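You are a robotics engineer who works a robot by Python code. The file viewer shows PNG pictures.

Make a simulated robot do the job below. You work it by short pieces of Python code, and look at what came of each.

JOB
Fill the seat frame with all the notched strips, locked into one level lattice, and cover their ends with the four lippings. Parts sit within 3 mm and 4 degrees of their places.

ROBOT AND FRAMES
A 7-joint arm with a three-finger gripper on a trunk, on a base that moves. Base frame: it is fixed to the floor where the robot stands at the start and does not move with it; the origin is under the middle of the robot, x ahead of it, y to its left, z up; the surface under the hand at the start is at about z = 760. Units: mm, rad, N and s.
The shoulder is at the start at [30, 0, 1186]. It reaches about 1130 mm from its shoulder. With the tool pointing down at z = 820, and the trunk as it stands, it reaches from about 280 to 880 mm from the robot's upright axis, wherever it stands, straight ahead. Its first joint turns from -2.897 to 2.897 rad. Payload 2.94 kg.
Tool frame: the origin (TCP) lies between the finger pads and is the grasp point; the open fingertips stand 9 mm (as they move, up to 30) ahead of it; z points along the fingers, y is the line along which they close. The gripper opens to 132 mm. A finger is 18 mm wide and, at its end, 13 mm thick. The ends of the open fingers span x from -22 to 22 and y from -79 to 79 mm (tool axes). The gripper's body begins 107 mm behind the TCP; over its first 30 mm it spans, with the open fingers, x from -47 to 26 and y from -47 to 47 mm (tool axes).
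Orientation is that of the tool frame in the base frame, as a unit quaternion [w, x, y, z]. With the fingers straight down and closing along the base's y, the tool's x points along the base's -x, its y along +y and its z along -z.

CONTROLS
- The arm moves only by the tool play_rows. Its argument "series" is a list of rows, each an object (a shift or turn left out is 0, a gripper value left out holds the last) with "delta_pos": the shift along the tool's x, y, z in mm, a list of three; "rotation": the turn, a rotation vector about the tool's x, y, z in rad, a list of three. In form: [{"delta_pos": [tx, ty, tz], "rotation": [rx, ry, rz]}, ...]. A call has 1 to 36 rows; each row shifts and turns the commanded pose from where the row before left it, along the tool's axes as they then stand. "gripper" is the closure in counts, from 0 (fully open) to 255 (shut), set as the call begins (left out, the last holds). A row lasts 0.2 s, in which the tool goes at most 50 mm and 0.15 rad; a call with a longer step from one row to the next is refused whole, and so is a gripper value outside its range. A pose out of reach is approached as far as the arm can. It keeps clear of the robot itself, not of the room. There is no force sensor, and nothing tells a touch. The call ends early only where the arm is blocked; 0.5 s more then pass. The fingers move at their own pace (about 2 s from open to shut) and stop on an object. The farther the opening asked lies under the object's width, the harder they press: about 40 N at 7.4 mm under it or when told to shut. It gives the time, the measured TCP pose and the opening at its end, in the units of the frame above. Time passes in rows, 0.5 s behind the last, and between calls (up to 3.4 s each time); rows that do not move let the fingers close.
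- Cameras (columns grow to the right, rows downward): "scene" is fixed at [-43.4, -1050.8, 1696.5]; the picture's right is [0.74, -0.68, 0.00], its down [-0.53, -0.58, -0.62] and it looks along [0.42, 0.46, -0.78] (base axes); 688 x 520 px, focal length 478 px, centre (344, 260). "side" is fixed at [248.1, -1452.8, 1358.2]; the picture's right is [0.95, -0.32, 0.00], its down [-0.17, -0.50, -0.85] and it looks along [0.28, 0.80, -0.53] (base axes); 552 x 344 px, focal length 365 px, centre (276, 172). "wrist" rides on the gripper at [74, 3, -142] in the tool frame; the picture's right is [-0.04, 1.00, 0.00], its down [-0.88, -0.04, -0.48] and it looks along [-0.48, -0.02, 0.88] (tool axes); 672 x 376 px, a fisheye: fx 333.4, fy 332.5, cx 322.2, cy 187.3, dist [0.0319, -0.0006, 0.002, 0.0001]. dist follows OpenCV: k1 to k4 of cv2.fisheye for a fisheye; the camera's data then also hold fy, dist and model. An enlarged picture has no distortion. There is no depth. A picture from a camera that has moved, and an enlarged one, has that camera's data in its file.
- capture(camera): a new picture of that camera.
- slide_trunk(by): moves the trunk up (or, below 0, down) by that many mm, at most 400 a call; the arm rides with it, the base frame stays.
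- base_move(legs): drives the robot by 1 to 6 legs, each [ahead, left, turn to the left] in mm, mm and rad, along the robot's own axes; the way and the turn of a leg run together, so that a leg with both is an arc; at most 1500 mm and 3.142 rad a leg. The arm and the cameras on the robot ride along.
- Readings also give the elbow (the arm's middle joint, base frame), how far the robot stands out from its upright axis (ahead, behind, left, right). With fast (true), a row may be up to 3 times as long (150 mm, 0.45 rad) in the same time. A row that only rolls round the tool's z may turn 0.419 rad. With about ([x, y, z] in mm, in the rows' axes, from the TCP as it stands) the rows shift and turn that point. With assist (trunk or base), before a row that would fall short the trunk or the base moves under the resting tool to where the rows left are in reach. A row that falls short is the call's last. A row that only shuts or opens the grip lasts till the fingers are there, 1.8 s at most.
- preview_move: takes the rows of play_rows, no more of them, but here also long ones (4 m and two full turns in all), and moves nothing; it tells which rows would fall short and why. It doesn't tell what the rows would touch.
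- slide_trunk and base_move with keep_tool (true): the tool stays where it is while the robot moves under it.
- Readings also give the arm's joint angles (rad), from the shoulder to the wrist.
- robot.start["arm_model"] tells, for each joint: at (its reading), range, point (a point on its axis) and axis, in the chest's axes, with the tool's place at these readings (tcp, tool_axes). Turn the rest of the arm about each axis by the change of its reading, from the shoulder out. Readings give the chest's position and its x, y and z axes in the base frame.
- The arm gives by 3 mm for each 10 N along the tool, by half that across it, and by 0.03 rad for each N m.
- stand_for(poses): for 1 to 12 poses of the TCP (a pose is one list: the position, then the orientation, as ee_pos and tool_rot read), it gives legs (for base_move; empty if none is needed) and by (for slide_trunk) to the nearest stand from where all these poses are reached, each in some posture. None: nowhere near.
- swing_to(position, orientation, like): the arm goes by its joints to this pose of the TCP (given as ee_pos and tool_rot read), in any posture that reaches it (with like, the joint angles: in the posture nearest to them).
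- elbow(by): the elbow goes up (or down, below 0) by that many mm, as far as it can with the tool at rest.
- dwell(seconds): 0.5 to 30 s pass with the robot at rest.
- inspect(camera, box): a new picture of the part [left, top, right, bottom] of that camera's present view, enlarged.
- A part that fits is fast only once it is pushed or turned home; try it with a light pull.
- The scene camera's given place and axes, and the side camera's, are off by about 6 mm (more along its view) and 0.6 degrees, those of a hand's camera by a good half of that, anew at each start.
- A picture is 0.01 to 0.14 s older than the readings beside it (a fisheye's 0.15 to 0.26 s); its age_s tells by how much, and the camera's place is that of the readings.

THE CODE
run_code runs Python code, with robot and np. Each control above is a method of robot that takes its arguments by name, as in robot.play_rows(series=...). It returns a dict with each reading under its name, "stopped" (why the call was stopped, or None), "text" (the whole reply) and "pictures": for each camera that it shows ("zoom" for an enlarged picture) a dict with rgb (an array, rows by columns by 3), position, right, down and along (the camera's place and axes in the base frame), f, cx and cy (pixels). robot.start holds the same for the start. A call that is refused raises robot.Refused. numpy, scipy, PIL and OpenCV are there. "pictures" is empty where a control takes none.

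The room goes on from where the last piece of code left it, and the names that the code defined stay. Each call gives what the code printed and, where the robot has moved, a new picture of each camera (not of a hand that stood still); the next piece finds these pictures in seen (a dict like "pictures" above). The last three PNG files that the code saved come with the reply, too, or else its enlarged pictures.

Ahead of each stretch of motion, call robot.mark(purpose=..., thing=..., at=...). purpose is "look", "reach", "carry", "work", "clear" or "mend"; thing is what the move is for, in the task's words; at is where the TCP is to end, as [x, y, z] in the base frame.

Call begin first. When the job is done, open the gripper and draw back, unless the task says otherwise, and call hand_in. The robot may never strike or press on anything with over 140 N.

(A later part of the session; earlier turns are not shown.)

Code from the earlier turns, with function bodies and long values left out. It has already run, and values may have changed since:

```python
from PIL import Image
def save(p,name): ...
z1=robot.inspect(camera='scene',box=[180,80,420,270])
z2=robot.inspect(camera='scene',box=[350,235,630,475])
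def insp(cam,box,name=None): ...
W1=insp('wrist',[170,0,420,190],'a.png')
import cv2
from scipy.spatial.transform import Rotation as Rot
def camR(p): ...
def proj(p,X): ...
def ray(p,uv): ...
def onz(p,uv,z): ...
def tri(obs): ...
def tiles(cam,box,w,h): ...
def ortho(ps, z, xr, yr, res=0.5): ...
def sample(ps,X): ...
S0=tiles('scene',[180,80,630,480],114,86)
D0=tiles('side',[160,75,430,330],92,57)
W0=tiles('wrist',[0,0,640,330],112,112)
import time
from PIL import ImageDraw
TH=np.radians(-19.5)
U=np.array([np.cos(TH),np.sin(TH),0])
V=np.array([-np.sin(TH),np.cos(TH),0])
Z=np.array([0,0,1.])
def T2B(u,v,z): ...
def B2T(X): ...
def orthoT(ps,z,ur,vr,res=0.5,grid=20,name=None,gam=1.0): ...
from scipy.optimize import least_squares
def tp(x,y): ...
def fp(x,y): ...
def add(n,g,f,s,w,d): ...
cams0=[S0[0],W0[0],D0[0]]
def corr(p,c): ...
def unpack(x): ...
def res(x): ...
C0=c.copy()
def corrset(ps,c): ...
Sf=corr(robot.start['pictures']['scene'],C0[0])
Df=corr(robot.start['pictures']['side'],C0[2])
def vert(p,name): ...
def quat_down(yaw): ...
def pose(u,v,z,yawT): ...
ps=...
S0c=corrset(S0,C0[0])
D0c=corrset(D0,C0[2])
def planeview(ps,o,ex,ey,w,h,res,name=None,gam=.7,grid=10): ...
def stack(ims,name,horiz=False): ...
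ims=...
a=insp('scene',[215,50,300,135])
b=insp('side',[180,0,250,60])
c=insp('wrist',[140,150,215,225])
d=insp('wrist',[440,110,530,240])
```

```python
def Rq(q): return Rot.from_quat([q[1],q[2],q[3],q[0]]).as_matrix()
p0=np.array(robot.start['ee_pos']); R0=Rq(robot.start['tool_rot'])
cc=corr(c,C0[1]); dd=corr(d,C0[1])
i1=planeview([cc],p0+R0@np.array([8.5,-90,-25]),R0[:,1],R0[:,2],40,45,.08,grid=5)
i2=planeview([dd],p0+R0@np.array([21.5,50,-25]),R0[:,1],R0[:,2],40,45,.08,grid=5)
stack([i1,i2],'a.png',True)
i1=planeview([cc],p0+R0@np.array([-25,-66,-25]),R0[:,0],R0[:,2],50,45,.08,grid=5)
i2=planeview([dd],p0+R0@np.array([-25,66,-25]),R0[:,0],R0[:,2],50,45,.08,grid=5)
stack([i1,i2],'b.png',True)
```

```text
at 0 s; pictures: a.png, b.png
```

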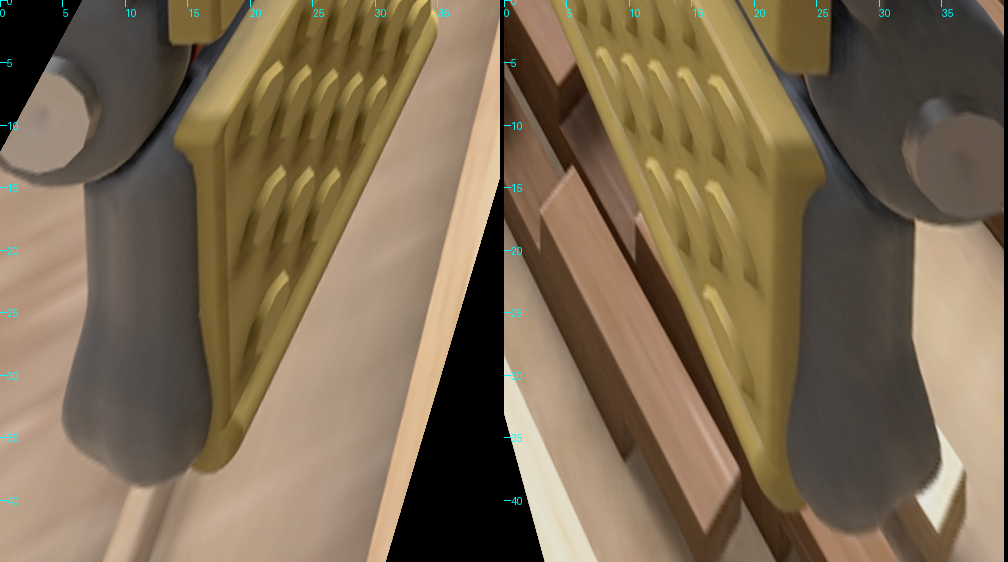

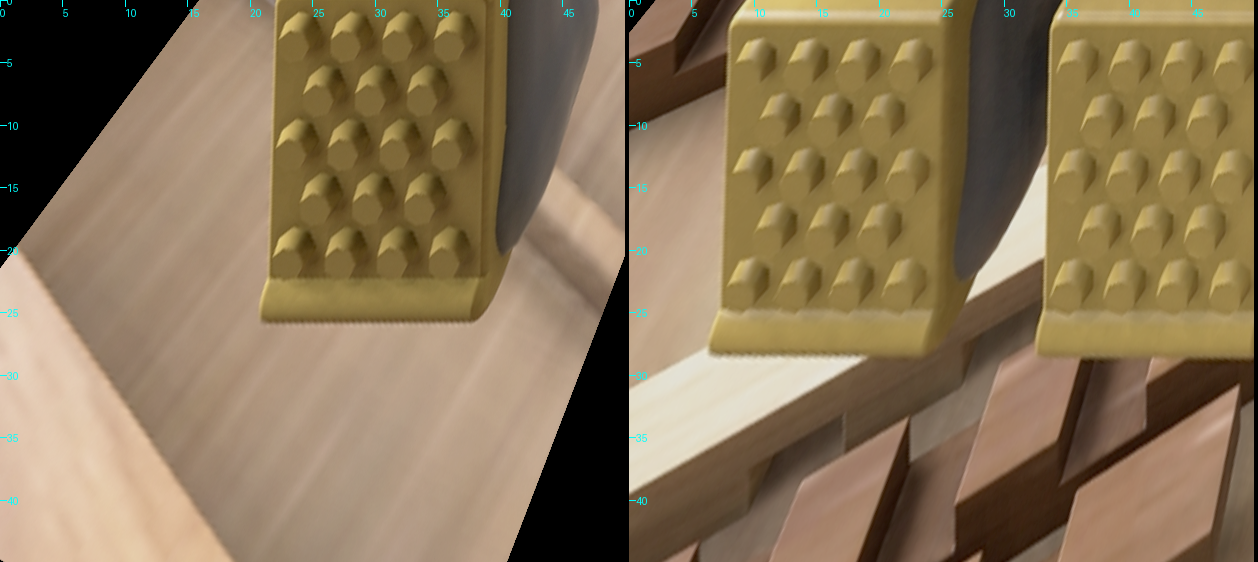

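```python
lib=r'''
from scipy.ndimage import gaussian_filter1d
SH=dict(w=14.,H=19.3,nd=9.9,td=9.4,nw=15.,pd=32.,pl=35.,ten=12.,LL=322.,
        fin=149.6,fr=40.,fw0=165.6,fw1=134.2,fs=40.,fH=45.,pk=10.,pw=15.,pl2=161.4,pe0=175.,pe1=3.7,lt=12.)
def box(x0,x1,y0,y1,z0,z1):
    return (np.array([[1,0,0],[-1,0,0],[0,1,0],[0,-1,0],[0,0,1],[0,0,-1.]]),np.array([x1,-x0,y1,-y0,z1,-z0]))
def prism(poly,z0,z1):
    poly=np.array(poly,float); A=[];b=[]; c=poly.mean(0)
    for i in range(4):
        e=poly[(i+1)%4]-poly[i]; n=np.array([e[1],-e[0]])/np.linalg.norm(e)
        if n@(poly[i]-c)<0: n=-n
        A.append([n[0],n[1],0]); b.append(n@poly[i])
    return np.array(A+[[0,0,1],[0,0,-1]],float),np.array(b+[z1,-z0])
def extr(prof,cross,w):
    E=[]; n=len(prof)
    for i in range(n):
        a=prof[i]; b=prof[(i+1)%n]
        for y in (-w/2,w/2): E.append([[a[0],y,a[1]],[b[0],y,b[1]]])
        if cross[i]: E.append([[a[0],-w/2,a[1]],[a[0],w/2,a[1]]])
    return np.array(E,float)
def geom(o,S,boxes=True):
    k=o['kind']; w=S['w']; H=S['H']; B=[]
    if k=='dark':
        h=o['L']/2; prof=[(-h,0)]; cr=[1]; xs=[-h]
        for i in range(8):
            c=(i-3.5)*S['pd']; a=c-S['nw']/2; b=c+S['nw']/2
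            prof+=[(a,0),(a,-S['nd']),(b,-S['nd']),(b,0)]; cr+=[1,0,0,1]; xs+=[a,b]
        t=S.get('tend',S['ten']); xs.append(h)
        prof+=[(h,0),(h,-S['td']),(h-t,-S['td']),(h-t,-H),(-h+t,-H),(-h+t,-S['td']),(-h,-S['td'])]; cr+=[1,1,0,1,1,0,1]
        if boxes:
            B=[box(-h+t,h-t,-w/2,w/2,-H,-S['nd'])]+[box(xs[2*i],xs[2*i+1],-w/2,w/2,-S['td'] if i in(0,8) else -H,0) for i in range(9)]
            B+=[box(-h+t,xs[1],-w/2,w/2,-H,0),box(xs[-2],h-t,-w/2,w/2,-H,0)]
        return extr(prof,cr,w),B
    if k=='light':
        h=S['LL']/2; t=S['ten']; td=S['td']; nd=H-S['nd']
        prof=[(h,0),(-h,0),(-h,-td),(-h+t,-td),(-h+t,-H)]; cr=[1,1,1,0,1]; xs=[-h+t]
        for i in range(8):
            c=(i-3.5)*S['pl']; a=c-S['nw']/2; b=c+S['nw']/2
            prof+=[(a,-H),(a,-nd),(b,-nd),(b,-H)]; cr+=[1,0,0,1]; xs+=[a,b]
        xs.append(h-t); prof+=[(h-t,-H),(h-t,-td),(h,-td)]; cr+=[1,0,1]
        if boxes: B=[box(-h,h,-w/2,w/2,-td,0)]+[box(xs[2*i],xs[2*i+1],-w/2,w/2,-H,0) for i in range(9)]
        return extr(prof,cr,w),B
    if k=='lip':
        h=o['L']/2; W=S.get('lw',40.)/2; s1,s2=o['sk']; t=S['lt']
        poly=[(-h-s1*W,W),(h+s2*W,W),(h-s2*W,-W),(-h+s1*W,-W)]; E=[]
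        for i in range(4):
            a=poly[i]; b=poly[(i+1)%4]
            E+=[[[*a,0],[*b,0]],[[*a,-t],[*b,-t]],[[*a,0],[*a,-t]]]
        return np.array(E,float),([prism(poly,-t,0)] if boxes else [])
    if k=='frame':
        # x away from the robot, y left, z=0 top
        a=S['fin']; b=a+S['fr']; pk=S['pk']; pw=S['pw']/2; fH=S['fH']
        yi=lambda x:(S['fw0']+S['fw1'])/2+(S['fw1']-S['fw0'])*x/(2*a)
        yo=lambda x:yi(x)+S['fs']
        E=[]; out=[(-b,yo(-b)),(b,yo(b)),(b,-yo(b)),(-b,-yo(-b))]
        for i in range(4):
            p=out[i]; q=out[(i+1)%4]; E+=[[[*p,0],[*q,0]],[[*p,0],[*p,-fH]]]
        for s in (-1,1):
            ye=yi(s*a); prev=-ye; e=S['pl2']
            for i in range(8):
                c=(i-3.5)*S['pd']
                pts=[(s*a,prev,0),(s*a,c-pw,0),(s*e,c-pw,0),(s*e,c+pw,0),(s*a,c+pw,0)]
                E+=[[pts[j],pts[j+1]] for j in range(4)]
                E+=[[(s*a,c-pw,0),(s*a,c-pw,-pk)],[(s*a,c+pw,0),(s*a,c+pw,-pk)],[(s*a,c-pw,-pk),(s*a,c+pw,-pk)]]
                if boxes: B.append(box(*sorted([s*a,s*e]),prev,c-pw,-pk-1,0))
                prev=c+pw
            E.append([(s*a,prev,0),(s*a,ye,0)])
            if boxes:
                B.append(box(*sorted([s*a,s*e]),prev,ye,-pk-1,0))
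                B.append(prism([(s*e,yo(s*e)),(s*b,yo(s*b)),(s*b,-yo(s*b)),(s*e,-yo(s*e))],-fH,0))
                B.append(prism([(s*a,yo(s*a)),(s*b,yo(s*b)),(s*b,-yo(s*b)),(s*a,-yo(s*a))],-fH,-pk))
            prev=-a
            for i in range(8):
                c=(i-3.5)*S['pl']; e=S['pe0']-S['pe1']*i; x0=c-pw; x1=c+pw
                pts=[(prev,s*yi(prev),0),(x0,s*yi(x0),0),(x0,s*e,0),(x1,s*e,0),(x1,s*yi(x1),0)]
                E+=[[pts[j],pts[j+1]] for j in range(4)]
                E+=[[pts[1],(x0,s*yi(x0),-pk)],[pts[4],(x1,s*yi(x1),-pk)],[(x0,s*yi(x0),-pk),(x1,s*yi(x1),-pk)]]
                if boxes:
                    B.append(prism([(prev,s*yi(prev)),(x0,s*yi(x0)),(x0,s*yo(x0)),(prev,s*yo(prev))],-pk-1,0))
                    B.append(prism([(x0-1,s*e),(x1+1,s*e),(x1+1,s*yo(x1+1)),(x0-1,s*yo(x0-1))],-pk-1,0))
                prev=x1
            E.append([(prev,s*yi(prev),0),(a,s*yi(a),0)])
            if boxes:
                B.append(prism([(prev,s*yi(prev)),(a,s*yi(a)),(a,s*yo(a)),(prev,s*yo(prev))],-pk-1,0))
                B.append(prism([(-a,s*yi(-a)),(a,s*yi(a)),(a,s*yo(a)),(-a,s*yo(-a))],-fH,-pk))
        return np.array(E,float),B
    if k=='boxes': return np.zeros((0,2,3)),o['B']
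def Rz(a): return Rot.from_rotvec([0,0,a]).as_matrix()
def mk(kind,u,v,z,yaw,**kw): return dict(kind=kind,t=T2B(u,v,z),R=Rz(TH+np.radians(yaw)),**kw)
def yawT(R): return (np.degrees(np.arctan2(R[1,0],R[0,0])-TH)+180)%360-180
def visible(C,X,objs,sh=0.12):
    vis=np.ones(len(X),bool)
    for o in objs:
        B=geom(o,SH)[1]
        if not B: continue
        c=(C-o['t'])@o['R']; D=(X-C)@o['R']
        A=np.array([b[0] for b in B]); b=np.array([b[1] for b in B])-sh
        num=b-A@c; den=np.einsum('bpk,nk->nbp',A,D); den=np.where(abs(den)<1e-9,1e-9,den); t=num/den
        te=np.where(den<0,t,-9).max(2); tx=np.where(den>0,t,9).min(2)
        vis&=~((te<tx)&(te<1)&(tx>0)).any(1)
    return vis
def chunks(o,step=12.):
    E=geom(o,SH,False)[0]; out=[]
    for i,e in enumerate(E):
        l=np.linalg.norm(e[1]-e[0]); m=1.5
        if l<2*m+2: continue
        n=max(1,int(round((l-2*m)/step))); q=np.linspace(m/l,1-m/l,n+1)
        out+=[(i,q[j],q[j+1]) for j in range(n)]
    out=np.array(out); return E,out[:,0].astype(int),out[:,1],out[:,2]
def measure(ps,o,occ,rng=1.5,step=12.,ming=5.,mask=None):
    """edge measurements of object o in pictures ps (one camera pose); rng in mm"""
    E,ei,s0,s1=chunks(o,step); f=np.linspace(0,1,9); s=s0[:,None]+(s1-s0)[:,None]*f
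    Xl=E[ei,0][:,None]+s[...,None]*(E[ei,1]-E[ei,0])[:,None]; X=Xl@o['R'].T+o['t']; C=ps[0]['position']
    best=np.zeros(len(X)); bi=np.full(len(X),-1)
    for j,p in enumerate(ps):
        uv=proj(p,X[:,[0,8]]); h,w=p['rgb'].shape[:2]
        m=np.minimum(np.minimum(uv[...,0],w-uv[...,0]),np.minimum(uv[...,1],h-uv[...,1])).min(1)-8
        m=np.where((X[:,4]-C)@p['along']>20,m,-1); k=m>best; best[k]=m[k]; bi[k]=j
    k=np.where(bi>=0)[0]; M=[]
    if len(k)==0: return None
    v=visible(C,X[k][:,[0,4,8]].reshape(-1,3),occ).reshape(-1,3).all(1); k=k[v]
    if mask is not None: k=k[mask(Xl[k,4],X[k,4])]
    for i in k:
        p=ps[bi[i]]; x=X[i]; d=x[4]-C; dist=np.linalg.norm(d); d/=dist
        t=x[8]-x[0]; n=np.cross(d,t); ln=np.linalg.norm(n)
        if ln<2.0: continue
        n/=ln; uv=proj(p,np.array([x[4],x[4]+n])); sc=np.linalg.norm(uv[1]-uv[0]); ds=0.5/sc
        K=int((rng+0.0)/ds)+7; off=np.arange(-K,K+1)*ds
        q=(proj(p,x[:,None]+off[None,:,None]*n)-.5).astype(np.float32)
        if 'f32' not in p: p['f32']=(p['rgb'].astype(np.float32)/255)**0.8*255
        pr=cv2.remap(p['f32'],q[...,0],q[...,1],cv2.INTER_LINEAR,borderMode=cv2.BORDER_REPLICATE).mean(0)
        g=np.linalg.norm(gaussian_filter1d(pr,1.6,axis=0,order=1,mode='nearest'),axis=1)*2
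        pk=[j for j in range(5,len(g)-5) if g[j]>=g[j-1] and g[j]>g[j+1] and g[j]>ming and abs(off[j])<=rng]
        if not pk: continue
        scs=[np.sqrt(g[j])*np.exp(-.5*(off[j]/rng/0.8)**2) for j in pk]; j=pk[int(np.argmax(scs))]
        de=0.5*(g[j-1]-g[j+1])/(g[j-1]-2*g[j]+g[j+1]); e=off[j]+de*ds
        dd=x[4]+e*n-C; nn=np.cross(dd,t); nn/=np.linalg.norm(nn)
        M.append([ei[i],s[i,4],*nn,max(0.12,0.45/sc)*(1+6/g[j]),e,*Xl[i,4]])
    if not M: return None
    M=np.array(M); return dict(ei=M[:,0].astype(int),s=M[:,1],n=M[:,2:5],sig=M[:,5],e=M[:,6],Xl=M[:,7:10],C=C.copy())
def overlay(p,objs,occ,name=None,col=(0,255,0),gam=.8):
    im=(255*(p['rgb']/255.)**gam).astype(np.uint8).copy()
    for o in objs:
        E=geom(o,SH,False)[0]; X=np.concatenate([np.linspace(e[0],e[1],max(2,int(np.linalg.norm(e[1]-e[0])/1.2))) for e in E])@o['R'].T+o['t']
        uv=proj(p,X); h,w=im.shape[:2]; k=(uv[:,0]>0)&(uv[:,0]<w)&(uv[:,1]>0)&(uv[:,1]<h)&((X-p['position'])@p['along']>0)
        if not k.any(): continue
        uv=uv[k][visible(p['position'],X[k],occ)].astype(int); im[uv[:,1],uv[:,0]]=col
    if name: Image.fromarray(im).save(name)
    return im
'''
open('lib1.py','w').write(lib); exec(lib)
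zs=789.
def wt(x,y): # wrist ortho px -> corrected table coords at strip top
    X=tp(x,y); d=X-W0[0]['position']; d=Rot.from_rotvec(C0[1,3:]).apply(d); C=W0[0]['position']+C0[1,:3]
    return B2T(C+d*(zs-C[2])/d[2])[:2]
def mkw(kind,a,b):
    a=wt(*a); b=wt(*b); m=(a+b)/2; d=b-a
    return mk(kind,m[0],m[1],zs,np.degrees(np.arctan2(d[1],d[0])),L=float(np.linalg.norm(d)))
O={}
for n,a,b in [('L1',(988,713),(989,66)),('L2',(870,712),(872,66)),('L3',(812,712),(814,65)),('L4',(753,712),(755,65)),('L5',(694,712),(697,65)),('L6',(635,712),(639,65)),('L7',(467,701),(472,54)),('L8',(229.5,687),(218.5,40))]: O[n]=mkw('light',a,b)
for n,a,b in [('A',(1090,885),(400,883)),('B',(1063,738),(358,741)),('C',(920,704),(928,65)),('E',(560,669),(562,73)),('D',(517,701),(521,75)),('F',(324,908),(329,251)),('G',(281,693),(287,82)),('H',(157,790),(173,119))]: O[n]=mkw('dark',a,b)
O['S1']=mk('lip',647.8,-167.,792.7,-0.27,L=300.,sk=(-.11,.11))
O['S2']=mk('lip',642,-168.,781,0,L=300.,sk=(.11,-.11))
O['P1']=mk('lip',423,-0.8,792.7,89.8,L=344.,sk=(.11,.11))
O['P2']=mk('lip',423,4,781,89.8,L=414.,sk=(.11,.11))
O['fr']=mk('frame',790.1,-661.9,808.1,-0.36)
for n,o in O.items(): print(n,B2T(o['t']),round(yawT(o['R']),2),o.get('L'))
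ob=list(O.values())
overlay(corr(W1,C0[1]),ob,ob,'a.png'); overlay(corr(z1['pictures']['zoom'],C0[0]),ob,ob,'b.png'); overlay(corr(z2['pictures']['zoom'],C0[0]),ob,ob,'c.png');
```

```text
L1 [636.37  -96.165 789.   ] -0.23 321.8753906099591
L2 [636.682 -37.931 789.   ] -0.26 321.2665607912505
L3 [636.963  -9.201 789.   ] -0.24 321.7093813941887
L4 [636.995  20.015 789.   ] -0.21 321.6514004529105
L5 [637.027  48.972 789.   ] -0.27 321.5954223752126
L6 [637.059  77.918 789.   ] -0.33 321.53983149469457
L7 [642.614 160.754 789.   ] -0.34 321.4338952805577
L8 [649.69  282.045 789.   ] 1.18 321.3381639845252
A [391.233  24.421 789.   ] 89.68 340.23935434421657
B [462.619  41.403 789.   ] 90.12 347.9627896001031
C [638.884 -64.202 789.   ] -0.83 317.88573865454435
E [645.732 115.519 789.   ] -0.14 296.20620160277906
D [637.344 136.277 789.   ] -0.29 310.9935900845427
F [542.552 231.121 789.   ] -0.27 325.20065419107215
G [637.701 252.375 789.   ] -0.38 303.3302227307129
H [604.612 310.958 789.   ] -1.12 332.68973470335186
S1 [ 647.8 -167.   792.7] -0.27 300.0
S2 [ 642. -168.  781.] 0.0 300.0
P1 [423.   -0.8 792.7] 89.8 344.0
P2 [423.   4. 781.] 89.8 414.0
fr [ 790.1 -661.9  808.1] -0.36 None
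at 0 s; pictures: a.png, b.png, c.png
```

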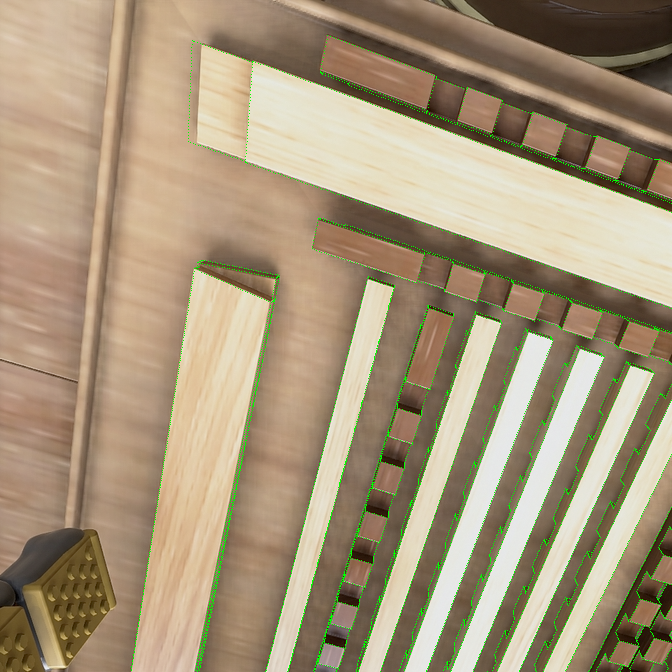

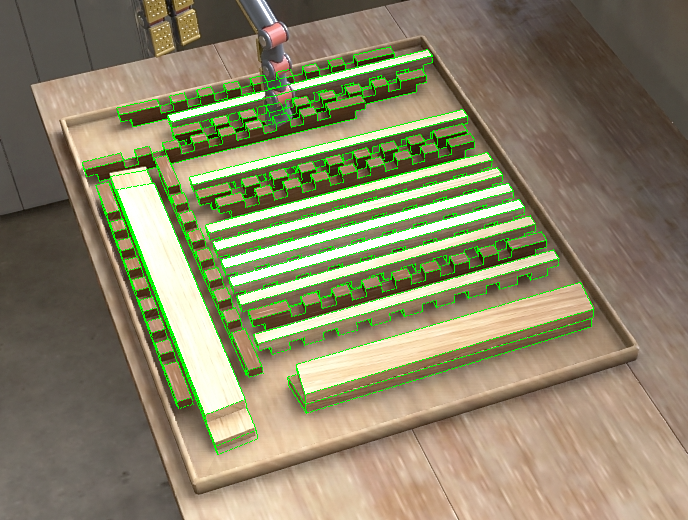

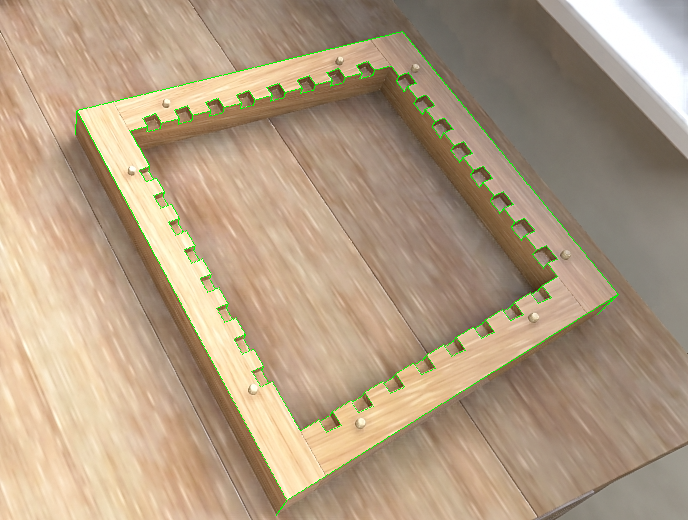

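```python
O['P2']=mk('lip',423,6.2,781,89.8,L=410.,sk=(.11,.11))
O['S2']=mk('lip',641.5,-167.3,781,-0.2,L=300.,sk=(.11,-.11))
import copy
def gfit(camsets,CC,rng,shape_keys,prior):
    ob=list(O.values()); MM=[]
    for j,ps in enumerate(camsets):
        pc=corrset(ps,CC[j])
        for n,o in O.items():
            m=measure(pc,o,ob,rng=rng,step=20.)
            if m is not None: MM.append((j,n,m))
    on=list(O); nc=len(camsets)
    def state(x):
        c=x[:6*nc].reshape(nc,6); S=dict(SH); i=6*nc
        for k in shape_keys: S[k]=SH[k]+x[i]; i+=1
        dz=x[i:i+2]; i+=2; Q={}
        for n in on:
            o=dict(O[n]); d=x[i:i+4]; i+=4
            o['t']=o['t']+np.r_[d[:2],0]; o['R']=Rz(d[2]/150)@o['R']
            if 'L' in o: o['L']=o['L']+d[3]
            zf=ZF+dz[0]
            if n=='fr': o['t'][2]+=dz[1]
            elif n in('S1','P1'): o['t'][2]=zf+2*S['lt']
            elif n in('S2','P2'): o['t'][2]=zf+S['lt']
            else: o['t'][2]=zf+S['H']
            Q[n]=o
        return c,S,Q,ZF+dz[0]
    def f(x):
        c,S,Q,_=state(x); r=[]; G={n:geom(Q[n],S,False)[0] for n in on}; Rc=[Rot.from_rotvec(a[3:]/1000).as_matrix() for a in c]
        for j,n,m in MM:
            E=G[n][m['ei']]; X=(E[:,0]+m['s'][:,None]*(E[:,1]-E[:,0]))@Q[n]['R'].T+Q[n]['t']
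            e=((m['n']@Rc[j].T)*(X-m['C']-c[j,:3])).sum(1)/m['sig']
            r.append(np.sign(e)*np.sqrt(2*np.log1p(e*e/2)))
        for j in range(nc): r.append((CC[j]+c[j]*[1,1,1,.001,.001,.001])/np.repeat(prior[j],3)*3)
        r.append(x[6*nc:]/20)
        return np.concatenate(r)
    x0=np.zeros(6*nc+len(shape_keys)+2+4*len(on)); s=least_squares(f,x0,method='trf',max_nfev=15)
    c,S,Q,zf=state(s.x); SH.update(S); O.update(Q)
    for j in range(nc):
        CC[j,:3]+=c[j,:3]; CC[j,3:]=(Rot.from_rotvec(c[j,3:]/1000)*Rot.from_rotvec(CC[j,3:])).as_rotvec()
    print(len(s.fun),np.sqrt(np.mean(s.fun**2)),np.median(abs(s.fun)))
    return zf
ZF=769.5; CC=C0.copy(); SH['tend']=12.3; SH['lw']=40.
t0=time.time()
for rng in (1.8,1.0,0.7):
    ZF=gfit([S0,W0,D0],CC,rng,list(SH),[(5,.008),(2.5,.005),(5,.008)])
print(time.time()-t0,ZF,CC,{k:round(v,2) for k,v in SH.items()})
for n,o in O.items(): print(n,B2T(o['t']),round(yawT(o['R']),2),round(o.get('L',0),2))
```

```text
4304 0.8472396750063873 0.43726027841127557
4195 0.6688894344163898 0.40686417677857856
4129 0.6107760527743861 0.39567940809311997
23.657530784606934 771.6986525584352 [[-0.033  2.397  2.301 -0.009  0.002  0.005]
 [-0.486 -0.994 -0.211 -0.005 -0.007 -0.002]
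 [ 1.964  1.562 -1.455 -0.008  0.005 -0.002]] {'w': np.float64(13.78), 'H': np.float64(19.59), 'nd': np.float64(10.14), 'td': np.float64(9.61), 'nw': np.float64(15.06), 'pd': np.float64(31.93), 'pl': np.float64(34.92), 'ten': np.float64(12.04), 'LL': np.float64(321.09), 'fin': np.float64(149.9), 'fr': np.float64(39.53), 'fw0': np.float64(165.5), 'fw1': np.float64(133.92), 'fs': np.float64(39.76), 'fH': np.float64(43.79), 'pk': np.float64(10.15), 'pw': np.float64(14.97), 'pl2': np.float64(161.39), 'pe0': np.float64(174.12), 'pe1': np.float64(3.67), 'lt': np.float64(11.68), 'tend': np.float64(12.84), 'lw': np.float64(39.38)}
L1 [636.344 -96.712 791.291] -0.25 321.88
L2 [636.56  -38.826 791.291] -0.23 321.27
L3 [636.65   -9.874 791.291] -0.23 321.71
L4 [636.809  19.08  791.291] -0.25 321.65
L5 [636.917  47.976 791.291] -0.26 321.6
L6 [637.056  76.863 791.291] -0.28 321.54
L7 [642.424 159.152 791.291] -0.29 321.43
L8 [649.599 280.396 791.291] 1.34 321.34
A [391.487  22.932 791.291] 89.69 339.58
B [462.818  40.278 791.291] 90.26 347.05
C [638.812 -64.933 791.291] -0.85 317.4
E [645.644 114.393 791.291] -0.08 295.17
D [637.325 134.775 791.291] -0.26 310.05
F [542.345 229.492 791.291] -0.25 324.97
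G [637.861 250.616 791.291] -0.28 302.55
H [604.08  309.117 791.291] -1.07 332.23
S1 [ 647.706 -167.733  795.061] -0.2 300.04
S2 [ 642.229 -168.975  783.38 ] -0.15 299.11
P1 [423.282  -1.881 795.061] 89.73 343.24
P2 [423.28   7.9  783.38] 89.74 414.85
fr [ 789.865 -661.239  810.006] -0.34 0
at 0 s; pictures: none, as the robot has not moved
```

```python
S0c=corrset(S0,CC[0]); W0c=corrset(W0,CC[1]); D0c=corrset(D0,CC[2])
def rayfix(X,j):
    d=X-cams0[j]['position']; d=Rot.from_rotvec(CC[j,3:]).apply(d); return cams0[j]['position']+CC[j,:3],d/np.linalg.norm(d)
def tri2(rs):
    A=np.zeros((3,3)); b=np.zeros(3)
    for C,d in rs: M=np.eye(3)-np.outer(d,d); A+=M; b+=M@C
    return B2T(np.linalg.solve(A,b))
print('tray corner near-left',tri2([rayfix(tp(100,892),0),rayfix(tp(131,914),1),rayfix(tp(51,930),2)]))
print('tray corner far-left',tri2([rayfix(tp(110,6),0),rayfix(tp(138,37),1),rayfix(tp(48,28),2)]))
for j,(x,y) in ((0,(100,934)),(0,(1100,945)),(1,(100,947)),(1,(700,947))):
    C,d=rayfix(tp(x,y),j); print('table edge',B2T(C+d*(766.2-C[2])/d[2]))
Sf=corr(robot.start['pictures']['scene'],CC[0])
print(B2T(onz(Sf,[[186.5,111],[328,519],[671,428],[363,72]],766.2)))
i1=orthoT(W0c,785.5,(360,520),(190,350),0.25,grid=10,gam=.8); i2=orthoT(S0c,785.5,(360,520),(190,350),0.25,grid=10,gam=.8)
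stack([i1,i2],'a.png',True)
insp('wrist',[430,0,672,140],'b.png')
```

```text
tray corner near-left [377.287 333.028 783.024]
tray corner far-left [817.56  330.786 783.536]
table edge [357.231 357.189 766.2  ]
table edge [ 354.385 -143.429  766.2  ]
table edge [358.098 365.886 766.2  ]
table edge [357.306  53.978 766.2  ]
[[ 361.199  438.695  766.2  ]
 [ 349.049 -847.331  766.2  ]
 [1023.88  -958.924  766.2  ]
 [ 991.624  432.989  766.2  ]]
at 0 s; pictures: a.png, b.png
```

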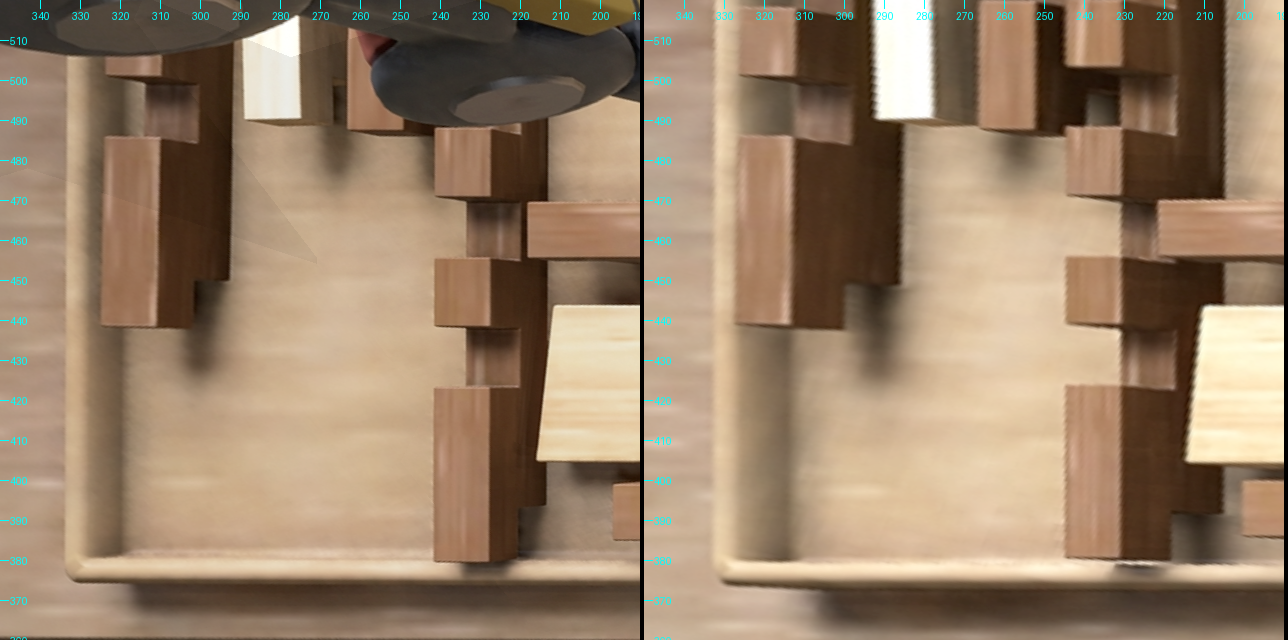

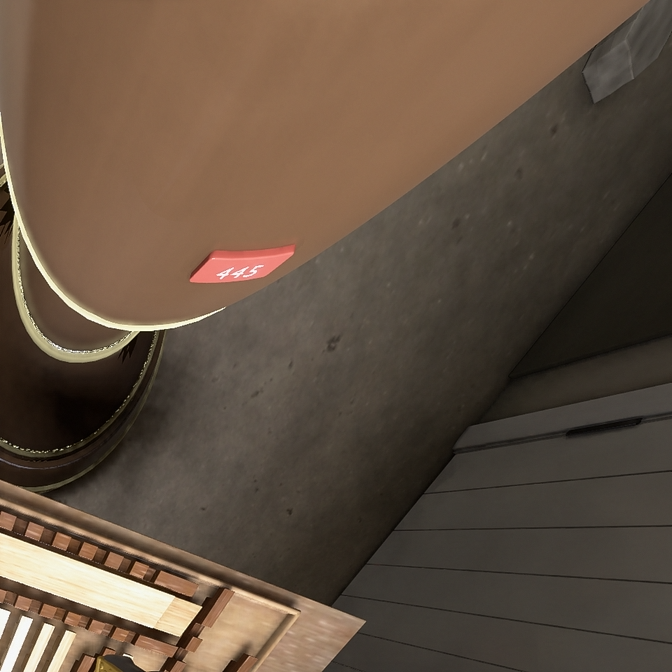

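```python
print(B2T(onz(Sf,[3,515],0)))
def legto(r,u,v,head):
    x,y,h=r['robot x, y, heading']; d=T2B(u,v,0)[:2]-[x,y]; th=head-h
    a=Rz(-h-th/2)[:2,:2]@d/np.sinc(th/2/np.pi); return [float(a[0]),float(a[1]),float(th)]
leg=legto(robot.start,120,-370,TH); print(leg)
robot.mark(purpose='reach',thing='notched strips',at=[float(a) for a in T2B(565,-600,1061)])
r=robot.base_move(legs=[leg]); print(r['text'])
print(B2T(np.r_[r['robot x, y, heading'][:2],0]),B2T(r['ee_pos']))
```

```text
[-564.852 -310.01     0.   ]
[59.01560473281053, -387.8472360842136, -0.34233920413889424]
t: 6.7
ee_pos: [344.0, -709.5, 1062.8]
tool_rot: [-0.001, 0.161, 0.987, 0.002]
finger_gap: 132.2
joint angles: [0.511, 0.016, 0.461, 1.862, 0.002, 0.803, -0.513]
elbow: [119.4, -466.3, 1590.6]
trunk travel left (down, up): [-250.0, 290.0]
robot x, y, heading: [-2.5, -353.0, -0.319]
stands out: [508.0, 274.0, 270.0, 319.0]
chest position: [1.7, -354.0, 1186.2]
chest axes: [[0.9487, -0.3162, -0.0033], [0.3162, 0.9487, 0.0006], [0.0029, -0.0016, 1.0]]
stopped in leg 1: the robot was blocked (the scanner: something stands in the base's way); the commanded pose is now the measured one
[ 115.477 -333.587    0.   ] [ 561.105 -553.975 1062.8  ]
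at 7 s; pictures: scene, wrist, side
```

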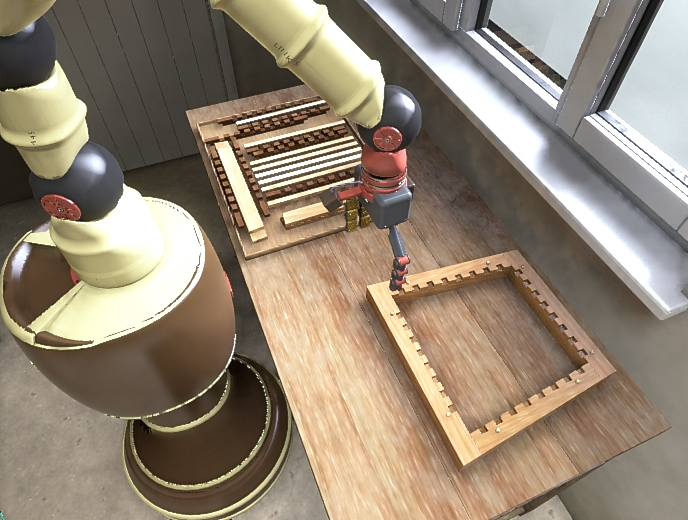

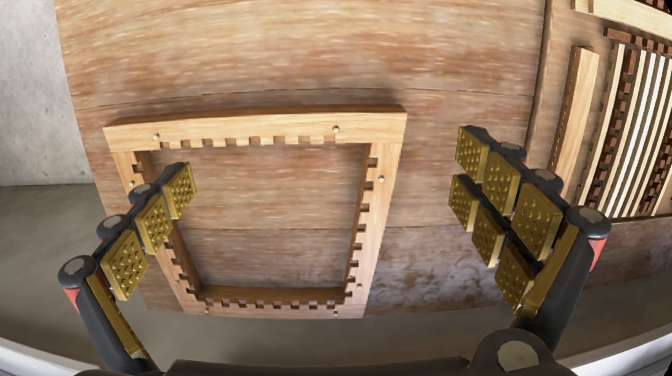

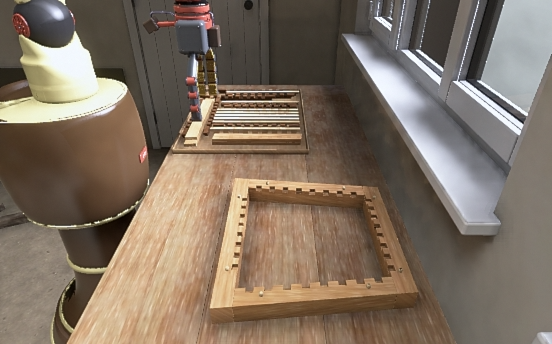

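```python
lib2=r'''
def rho(e): return np.sign(e)*np.sqrt(2*np.log1p(e*e/2))
def wtiles(box=(0,0,672,376),s=150):
    return tiles('wrist',list(box),s,s)
def movecam(ps,c): return [corr(p,c) for p in ps]
def fitcam(ps,objs,occ,rngs=(4,2,1,.7),prior=(10,.02),step=20.,verbose=True):
    for rng in rngs:
        N=[];X=[];Sg=[]
        for o in objs:
            m=measure(ps,o,occ,rng=rng,step=step)
            if m is not None: N.append(m['n']); X.append(m['Xl']@o['R'].T+o['t']); Sg.append(m['sig'])
        N=np.concatenate(N); X=np.concatenate(X); Sg=np.concatenate(Sg)*max(1,rng/1.2); C=ps[0]['position']
        def f(x): return np.r_[rho((Rot.from_rotvec(x[3:]/500).apply(N)*(X-C-x[:3])).sum(1)/Sg),x[:3]/prior[0],x[3:]/500/prior[1]]
        s=least_squares(f,np.zeros(6)); ps=movecam(ps,np.r_[s.x[:3],s.x[3:]/500])
    sd=np.sqrt(np.diag(np.linalg.inv(s.jac.T@s.jac)))
    if verbose: print('fitcam n',len(N),'med %.2f'%np.median(abs(s.fun)),'sd',sd[:3],sd[3:]*2)
    return ps
def camT(p):
    T=np.eye(4); u,_,vt=np.linalg.svd(camR(p).T); T[:3,:3]=u@vt; T[:3,3]=p['position']; return T
def setcam(ps,T):
    out=[]
    for p in ps:
        q=dict(p); D=T@np.linalg.inv(camT(ps[0])); q['position']=T[:3,3].copy()
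        for k in ('right','down','along'): q[k]=D[:3,:3]@p[k]
        out.append(q)
    return out
def v2T(x):
    T=np.eye(4); T[:3,:3]=Rot.from_rotvec(x[3:]).as_matrix(); T[:3,3]=x[:3]; return T
def T2v(T): return np.r_[T[:3,3],Rot.from_matrix(T[:3,:3]).as_rotvec()]
def rT(r):
    T=np.eye(4); T[:3,:3]=Rq(r['tool_rot']); T[:3,3]=r['ee_pos']; return T
inv=np.linalg.inv
'''
open('lib2.py','w').write(lib2); exec(lib2)
Wb=wtiles(); print(len(Wb),[ (p['rgb'].shape,p['f'],p['along']) for p in Wb[:3]])
dM0=inv(camT(W0[0]))@camT(W0c[0]); print(T2v(dM0))
Wb1=setcam(Wb,camT(Wb[0])@dM0)
ob=list(O.values())
full=setcam([seen['wrist']],camT(Wb[0])@dM0)[0]
print(inv(rT(r))@camT(Wb[0]), inv(rT(robot.start))@camT(W0[0]))
Image.fromarray(overlay(Wb1[7],ob,ob)).save('a.png')
rb=r
```

```text
15 [((672, 672, 3), 648.1, array([ 0.443, -0.168, -0.881])), ((672, 672, 3), 802.2, array([ 0.443, -0.168, -0.881])), ((672, 672, 3), 645.5, array([ 0.443, -0.168, -0.881]))]
[-1.014 -0.49  -0.025 -0.007 -0.005 -0.   ]
[[  -0.042   -0.879   -0.476   73.271]
 [   0.999   -0.036   -0.022    4.352]
 [   0.002   -0.476    0.879 -142.894]
 [   0.       0.       0.       1.   ]] [[  -0.043   -0.879   -0.475   74.687]
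 [   0.999   -0.038   -0.02     3.2  ]
 [  -0.001   -0.476    0.88  -143.451]
 [   0.       0.       0.       1.   ]]
at 7 s; pictures: a.png
```

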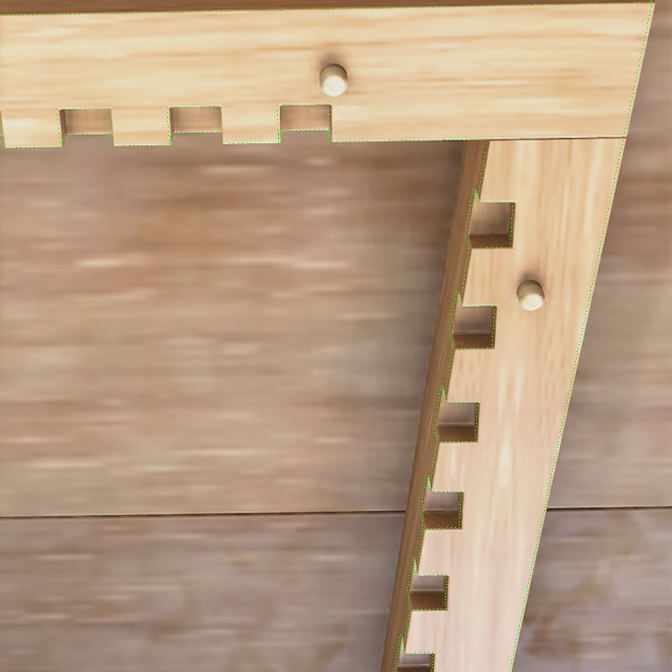

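```python
Wb2=fitcam(Wb1,ob,ob,rngs=(2,1,.7))
print('mount from this view',T2v(inv(camT(Wb[0]))@camT(Wb2[0])))
def Rdown(yaw): a=TH+np.radians(yaw); return np.array([[np.cos(a),np.sin(a),0],[np.sin(a),-np.cos(a),0],[0,0,-1]]).T
def PT(u,v,z,yaw):
    T=np.eye(4); T[:3,:3]=Rdown(yaw); T[:3,3]=T2B(u,v,z); return T
def row(A,B):
    x=T2v(inv(A)@B); return {'delta_pos':[float(a) for a in x[:3]],'rotation':[float(a) for a in x[3:]]}
cur=rT(rb)
for nm,seq in [('B->row1',[PT(463,104,900,-90),PT(463,104,805,-90),PT(668,-600,900,-90),PT(668,-600,822,-90)]),
  ('H',[PT(604,309,900,180),PT(604,309,805,180)]),('row8',[PT(912,-663,900,-90),PT(912,-663,820,-90)]),('farlip',[PT(960,-663,900,-90),PT(960,-663,835,-90)]),('rightlip',[PT(790,-850,900,180),PT(790,-850,835,180)])]:
    ps=[cur]+seq; print(nm,robot.preview_move(series=[row(a,b) for a,b in zip(ps,ps[1:])])['text'])
```

```text
fitcam n 1130 med 0.27 sd [0.052 0.044 0.043] [0.058 0.12  0.045]
mount from this view [-1.622 -0.396  0.836 -0.006 -0.005 -0.001]
B->row1 every row is in reach
H every row is in reach
row8 every row is in reach
farlip would fall short: row 1, 2 (row 1: the arm is stretched; short by 15.0 mm and 0.052 rad; no clear posture reaches the last pose from here; it does with the base 100.0 mm ahead and 0.0 to the left; it does with the tool turned by [-0.175, -0.489, 0.0] rad about the base axes; with assist the robot looks for a place from which the rows are in reach)
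rightlip every row is in reach
at 7 s; pictures: scene, wrist, side
```

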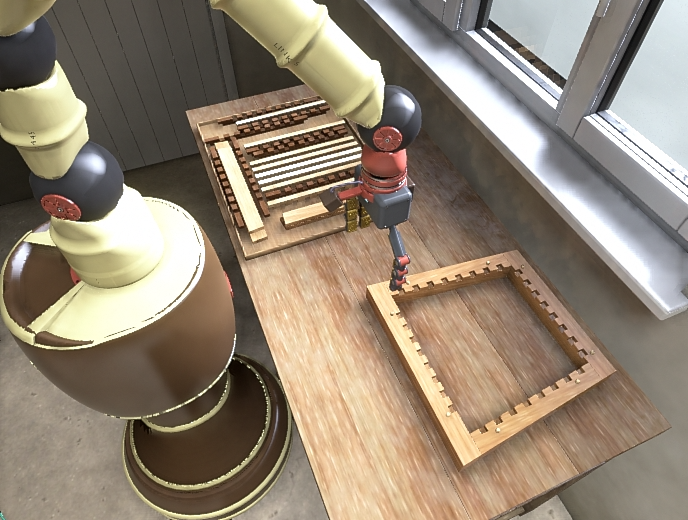

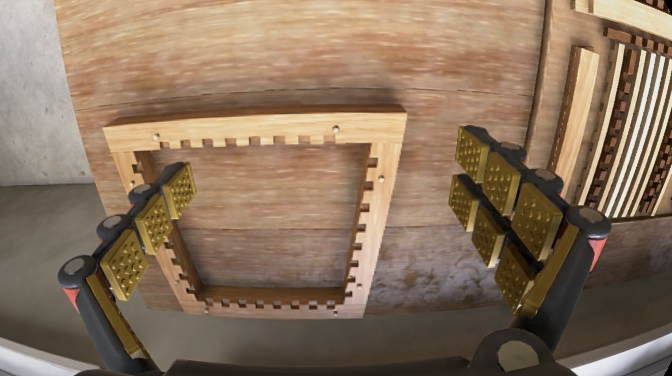

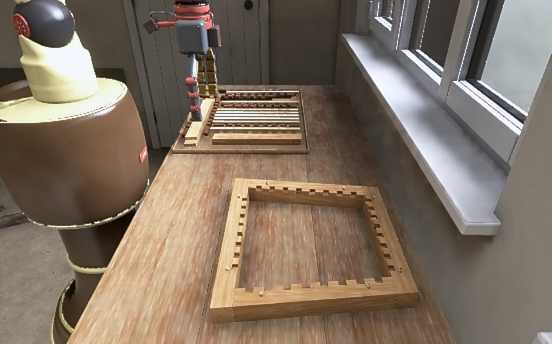

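```python
lib3=r'''
def interpT(A,B,s):
    T=np.eye(4); T[:3,3]=A[:3,3]+s*(B[:3,3]-A[:3,3])
    T[:3,:3]=A[:3,:3]@Rot.from_rotvec(s*Rot.from_matrix(A[:3,:3].T@B[:3,:3]).as_rotvec()).as_matrix(); return T
def plan(Ts,vmax=45.,acc=14.,blend=25.,vend=None,wmax=0.13):
    """poses 0.2 s apart along the waypoints, corners rounded"""
    dense=[Ts[0]]; n=len(Ts)
    def dist(A,B):
        x=T2v(inv(A)@B); return max(np.linalg.norm(x[:3]),np.linalg.norm(x[3:])*vmax/wmax)
    L=[max(dist(a,b),1e-6) for a,b in zip(Ts,Ts[1:])]
    bl=blend if np.ndim(blend) else [blend]*(n-2)
    bb=[0]+[min(bl[i],L[i]/2 if i>0 else L[i]*.7,L[i+1]/2 if i<n-3 else L[i+1]*.7) for i in range(n-2)]+[0]
    for i in range(n-1):
        s0=bb[i]/L[i]; s1=1-bb[i+1]/L[i]
        for s in np.linspace(s0,s1,max(2,int(L[i]/3)))[1:]: dense.append(interpT(Ts[i],Ts[i+1],s))
        if i<n-2 and bb[i+1]>0:
            A=dense[-1]; B=interpT(Ts[i+1],Ts[i+2],bb[i+1]/L[i+1])
            for s in np.linspace(0,1,16)[1:]: dense.append(interpT(interpT(A,Ts[i+1],s),interpT(Ts[i+1],B,s),s))
    S=np.r_[0,np.cumsum([max(dist(a,b),1e-9) for a,b in zip(dense,dense[1:])])]; tot=S[-1]
    g=np.linspace(0,tot,400); gm=(g[1:]+g[:-1])/2; dec=acc*0.6
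    v=np.minimum(np.minimum(np.sqrt(2*acc*gm),np.sqrt(2*dec*(tot-gm))),vmax)
    t=np.r_[0,np.cumsum(np.diff(g)/v)]; N=max(1,int(np.ceil(t[-1]))); out=[]
    for k in range(1,N+1):
        s=np.interp(t[-1]*k/N,t,g); j=min(np.searchsorted(S,s,side='right')-1,len(S)-2)
        out.append(interpT(dense[j],dense[j+1],min(1,(s-S[j])/(S[j+1]-S[j]))))
    return out
LOG=[]
def go(Ts,grip=None,start=None,hold=0,pre=0,**kw):
    """Ts: waypoints; start: where the tool is taken to be now (default: the commanded pose)"""
    global CMD,last
    A=CMD if start is None else start
    P=[A]*(1+pre)+(plan([A]+list(Ts),**kw) if len(Ts) else [])
    P+=[P[-1]]*hold
    rows=[row(a,b) for a,b in zip(P,P[1:])]
    for i in range(0,len(rows),36):
        a=dict(series=rows[i:i+36])
        if grip is not None and i==0: a['gripper']=int(grip)
        last=robot.play_rows(**a)
        if last['stopped']: print('STOPPED',last['text']); break
    CMD=CMD@inv(A)@P[-1]
    if last['stopped']: CMD=rT(last)
    print('rows',len(rows),'t',last['t'],'gap',last['finger_gap'],'read',showT(rT(last)),'| cmd',showT(CMD))
    return last
def tilt(T):
    z=B2T(T[:3,2]); return np.degrees(z[:2])
def showT(T): return '%s yaw %.2f tilt %s'%(np.round(B2T(T[:3,3]),2),yawT(T[:3,:3]),np.round(tilt(T),2))
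def mark(purpose,thing,T): robot.mark(purpose=purpose,thing=thing,at=[float(a) for a in T[:3,3]])
'''
open('lib3.py','w').write(lib3); exec(lib3)
CMD=rT(rb)
Tg=PT(465,103,858,-90)
mark('reach','notched strip (dark, longest)',Tg)
r=go([PT(470,60,930,-90),Tg],grip=214,blend=60)
print(r['text'])
```

```text
rows 20 t 11.9 gap 20.9 read [463.68 101.61 856.6 ] yaw -90.20 tilt [ 0.21 -0.29] | cmd [465. 103. 858.] yaw -90.00 tilt [-0. -0.]
t: 11.9
ee_pos: [471.0, -59.0, 856.6]
tool_rot: [-0.001, -0.576, 0.818, -0.003]
finger_gap: 20.9
joint angles: [-0.922, 0.403, 0.623, 1.623, -0.014, 0.49, -0.614]
elbow: [273.7, -189.3, 1472.2]
joints allow a turn about the tool's z of: [3.491, -2.269]
trunk travel left (down, up): [-250.0, 290.0]
robot x, y, heading: [-2.5, -353.0, -0.319]
stands out: [420.0, 274.0, 495.0, 270.0]
chest position: [2.1, -348.3, 1185.4]
chest axes: [[0.9487, -0.3162, -0.0031], [0.3162, 0.9487, -0.0044], [0.0044, 0.0031, 1.0]]
at 12 s; pictures: scene, wrist, side
```

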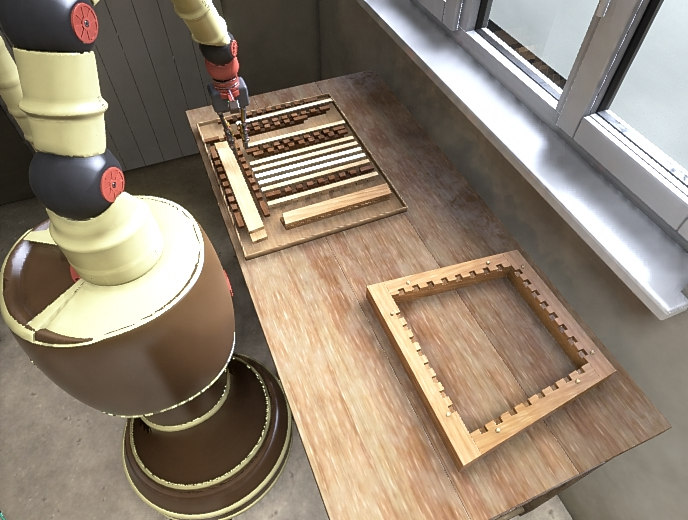

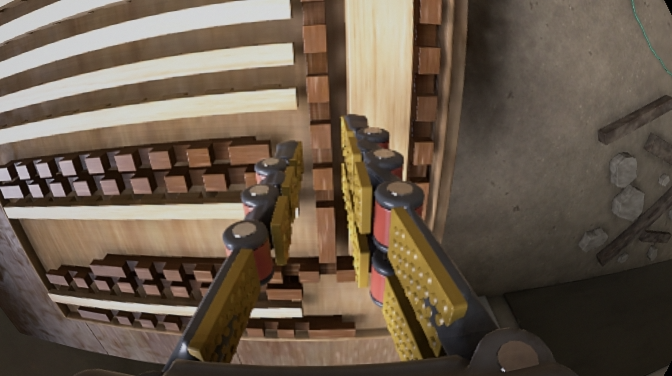

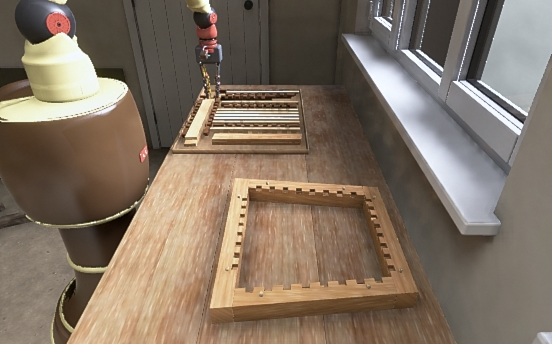

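```python
Wc=wtiles((0,0,480,360),130); rc=last
dM=v2T(np.array([-1.3,-.45,8.7,-.0065,-.005,-.0005]))
sh=v2T(np.r_[-(camT(Wb[0])[:3,2]*8.3),0,0,0])   # model world is shifted against the base frame
Wc1=setcam(Wc,sh@camT(Wc[0])@dM)
ob=list(O.values())
Wc2=fitcam(Wc1,ob,ob,rngs=(4,3,2,1,.7))
print(T2v(inv(camT(Wc1[0]))@camT(Wc2[0])))
def wz(box,Tc,name=None):
    p=insp('wrist',box); return setcam([p],Tc)[0]
pz=wz([250,80,410,240],camT(Wc2[0])); overlay(pz,ob,ob,'a.png')
ps_=corr(insp('scene',[205,95,275,165]),CC[0]); pd_=corr(insp('side',[185,55,245,110]),CC[2])
save(ps_,'b.png'); save(pd_,'c.png')
```

```text
fitcam n 831 med 0.41 sd [0.041 0.045 0.047] [0.175 0.165 0.08 ]
[ 0.71  -4.029 -2.765  0.001 -0.002 -0.   ]
at 12 s; pictures: a.png, b.png, c.png
```

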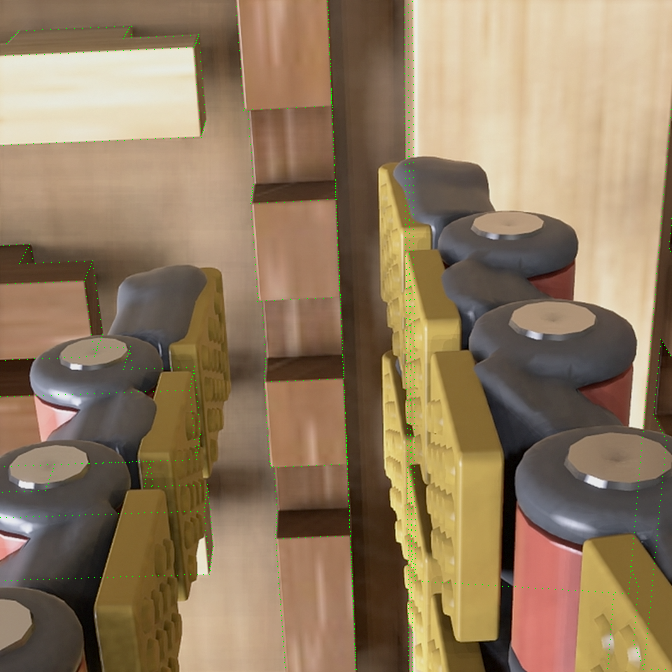

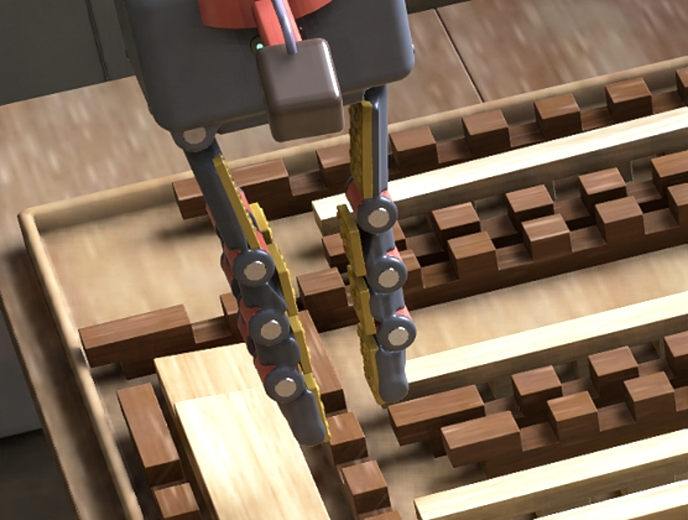

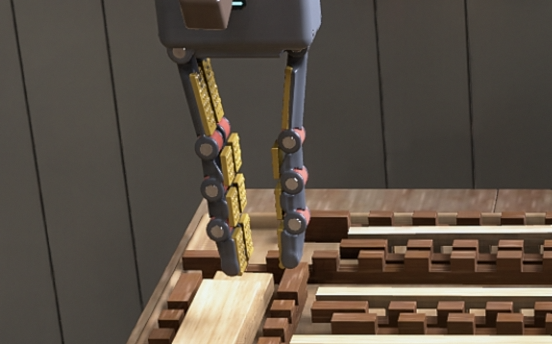

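```python
F={'s_dist':[(94,353),(399,336),(297,225)],'p_dist':[(507,224),(286,387),(217,231)],'s_2':[(48,466),(390,275),(293,184)],'p_2':[(553,318),(271,328),(211,190)],'s_tip':[(220,269),(381,404),None],'p_tip':[(380,164),(328,441),None]}
Mnom=inv(rT(rc))@camT(Wc[0]); print(Mnom)
Ttool=camT(Wc2[0])@inv(dM)@inv(Mnom); print(showT(Ttool))
for k,v in F.items():
    X,e=tri([(p,np.array(uv,float)) for p,uv in zip((pz,ps_,pd_),v) if uv]); print(k,B2T(X),(inv(Ttool)@np.r_[X,1])[:3],np.round(e,2))
for W_,r_,Wf in ((W0,robot.start,W0c),(Wb,rb,Wb2),(Wc,rc,Wc2)):
    print(showT(rT(r_)),'| cam nominal',B2T(W_[0]['position']),'fit',B2T(Wf[0]['position']),Rot.from_matrix(camT(Wf[0])[:3,:3]@camT(W_[0])[:3,:3].T).as_rotvec()*1000)
```

```text
[[  -0.043   -0.878   -0.476   72.046]
 [   0.999   -0.038   -0.019    3.46 ]
 [  -0.001   -0.477    0.879 -142.549]
 [   0.       0.       0.       1.   ]]
[459.03  96.71 864.33] yaw -90.23 tilt [ 0.29 -0.36]
s_dist [483.935  89.914 862.38 ] [  6.686 -24.924   2.121] [0.39 0.44 0.5 ]
p_dist [437.288  76.133 863.427] [20.663 21.661  0.923] [0.48 0.09 0.43]
s_2 [484.334  89.589 889.226] [  7.177 -25.461 -24.721] [0.39 0.78 0.45]
p_2 [436.532  75.986 889.835] [ 20.979  22.281 -25.487] [0.5  0.37 0.62]
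s_tip [471.797  90.68  834.111] [  5.793 -12.639  30.323] [0.47 0.47]
p_tip [449.155  78.059 833.353] [18.501  9.955 31.045] [0.86 0.86]
[ 493.86  -69.   1061.5 ] yaw -160.50 tilt [-0.11 -0.04] | cam nominal [ 422.66   -90.823 1205.1  ] fit [ 422.534  -91.922 1204.889] [-4.771 -6.554 -2.183]
[ 561.1  -553.97 1062.8 ] yaw -179.03 tilt [-0.15  0.21] | cam nominal [ 488.153 -551.377 1205.9  ] fit [ 488.161 -552.998 1204.974] [-7.052 -4.01  -1.362]
[463.68 101.61 856.6 ] yaw -90.20 tilt [ 0.21 -0.29] | cam nominal [459.438  30.302 999.5  ] fit [456.054  29.217 999.43 ] [ 2.72  -7.641 -2.535]
at 12 s; pictures: none, as the robot has not moved
```

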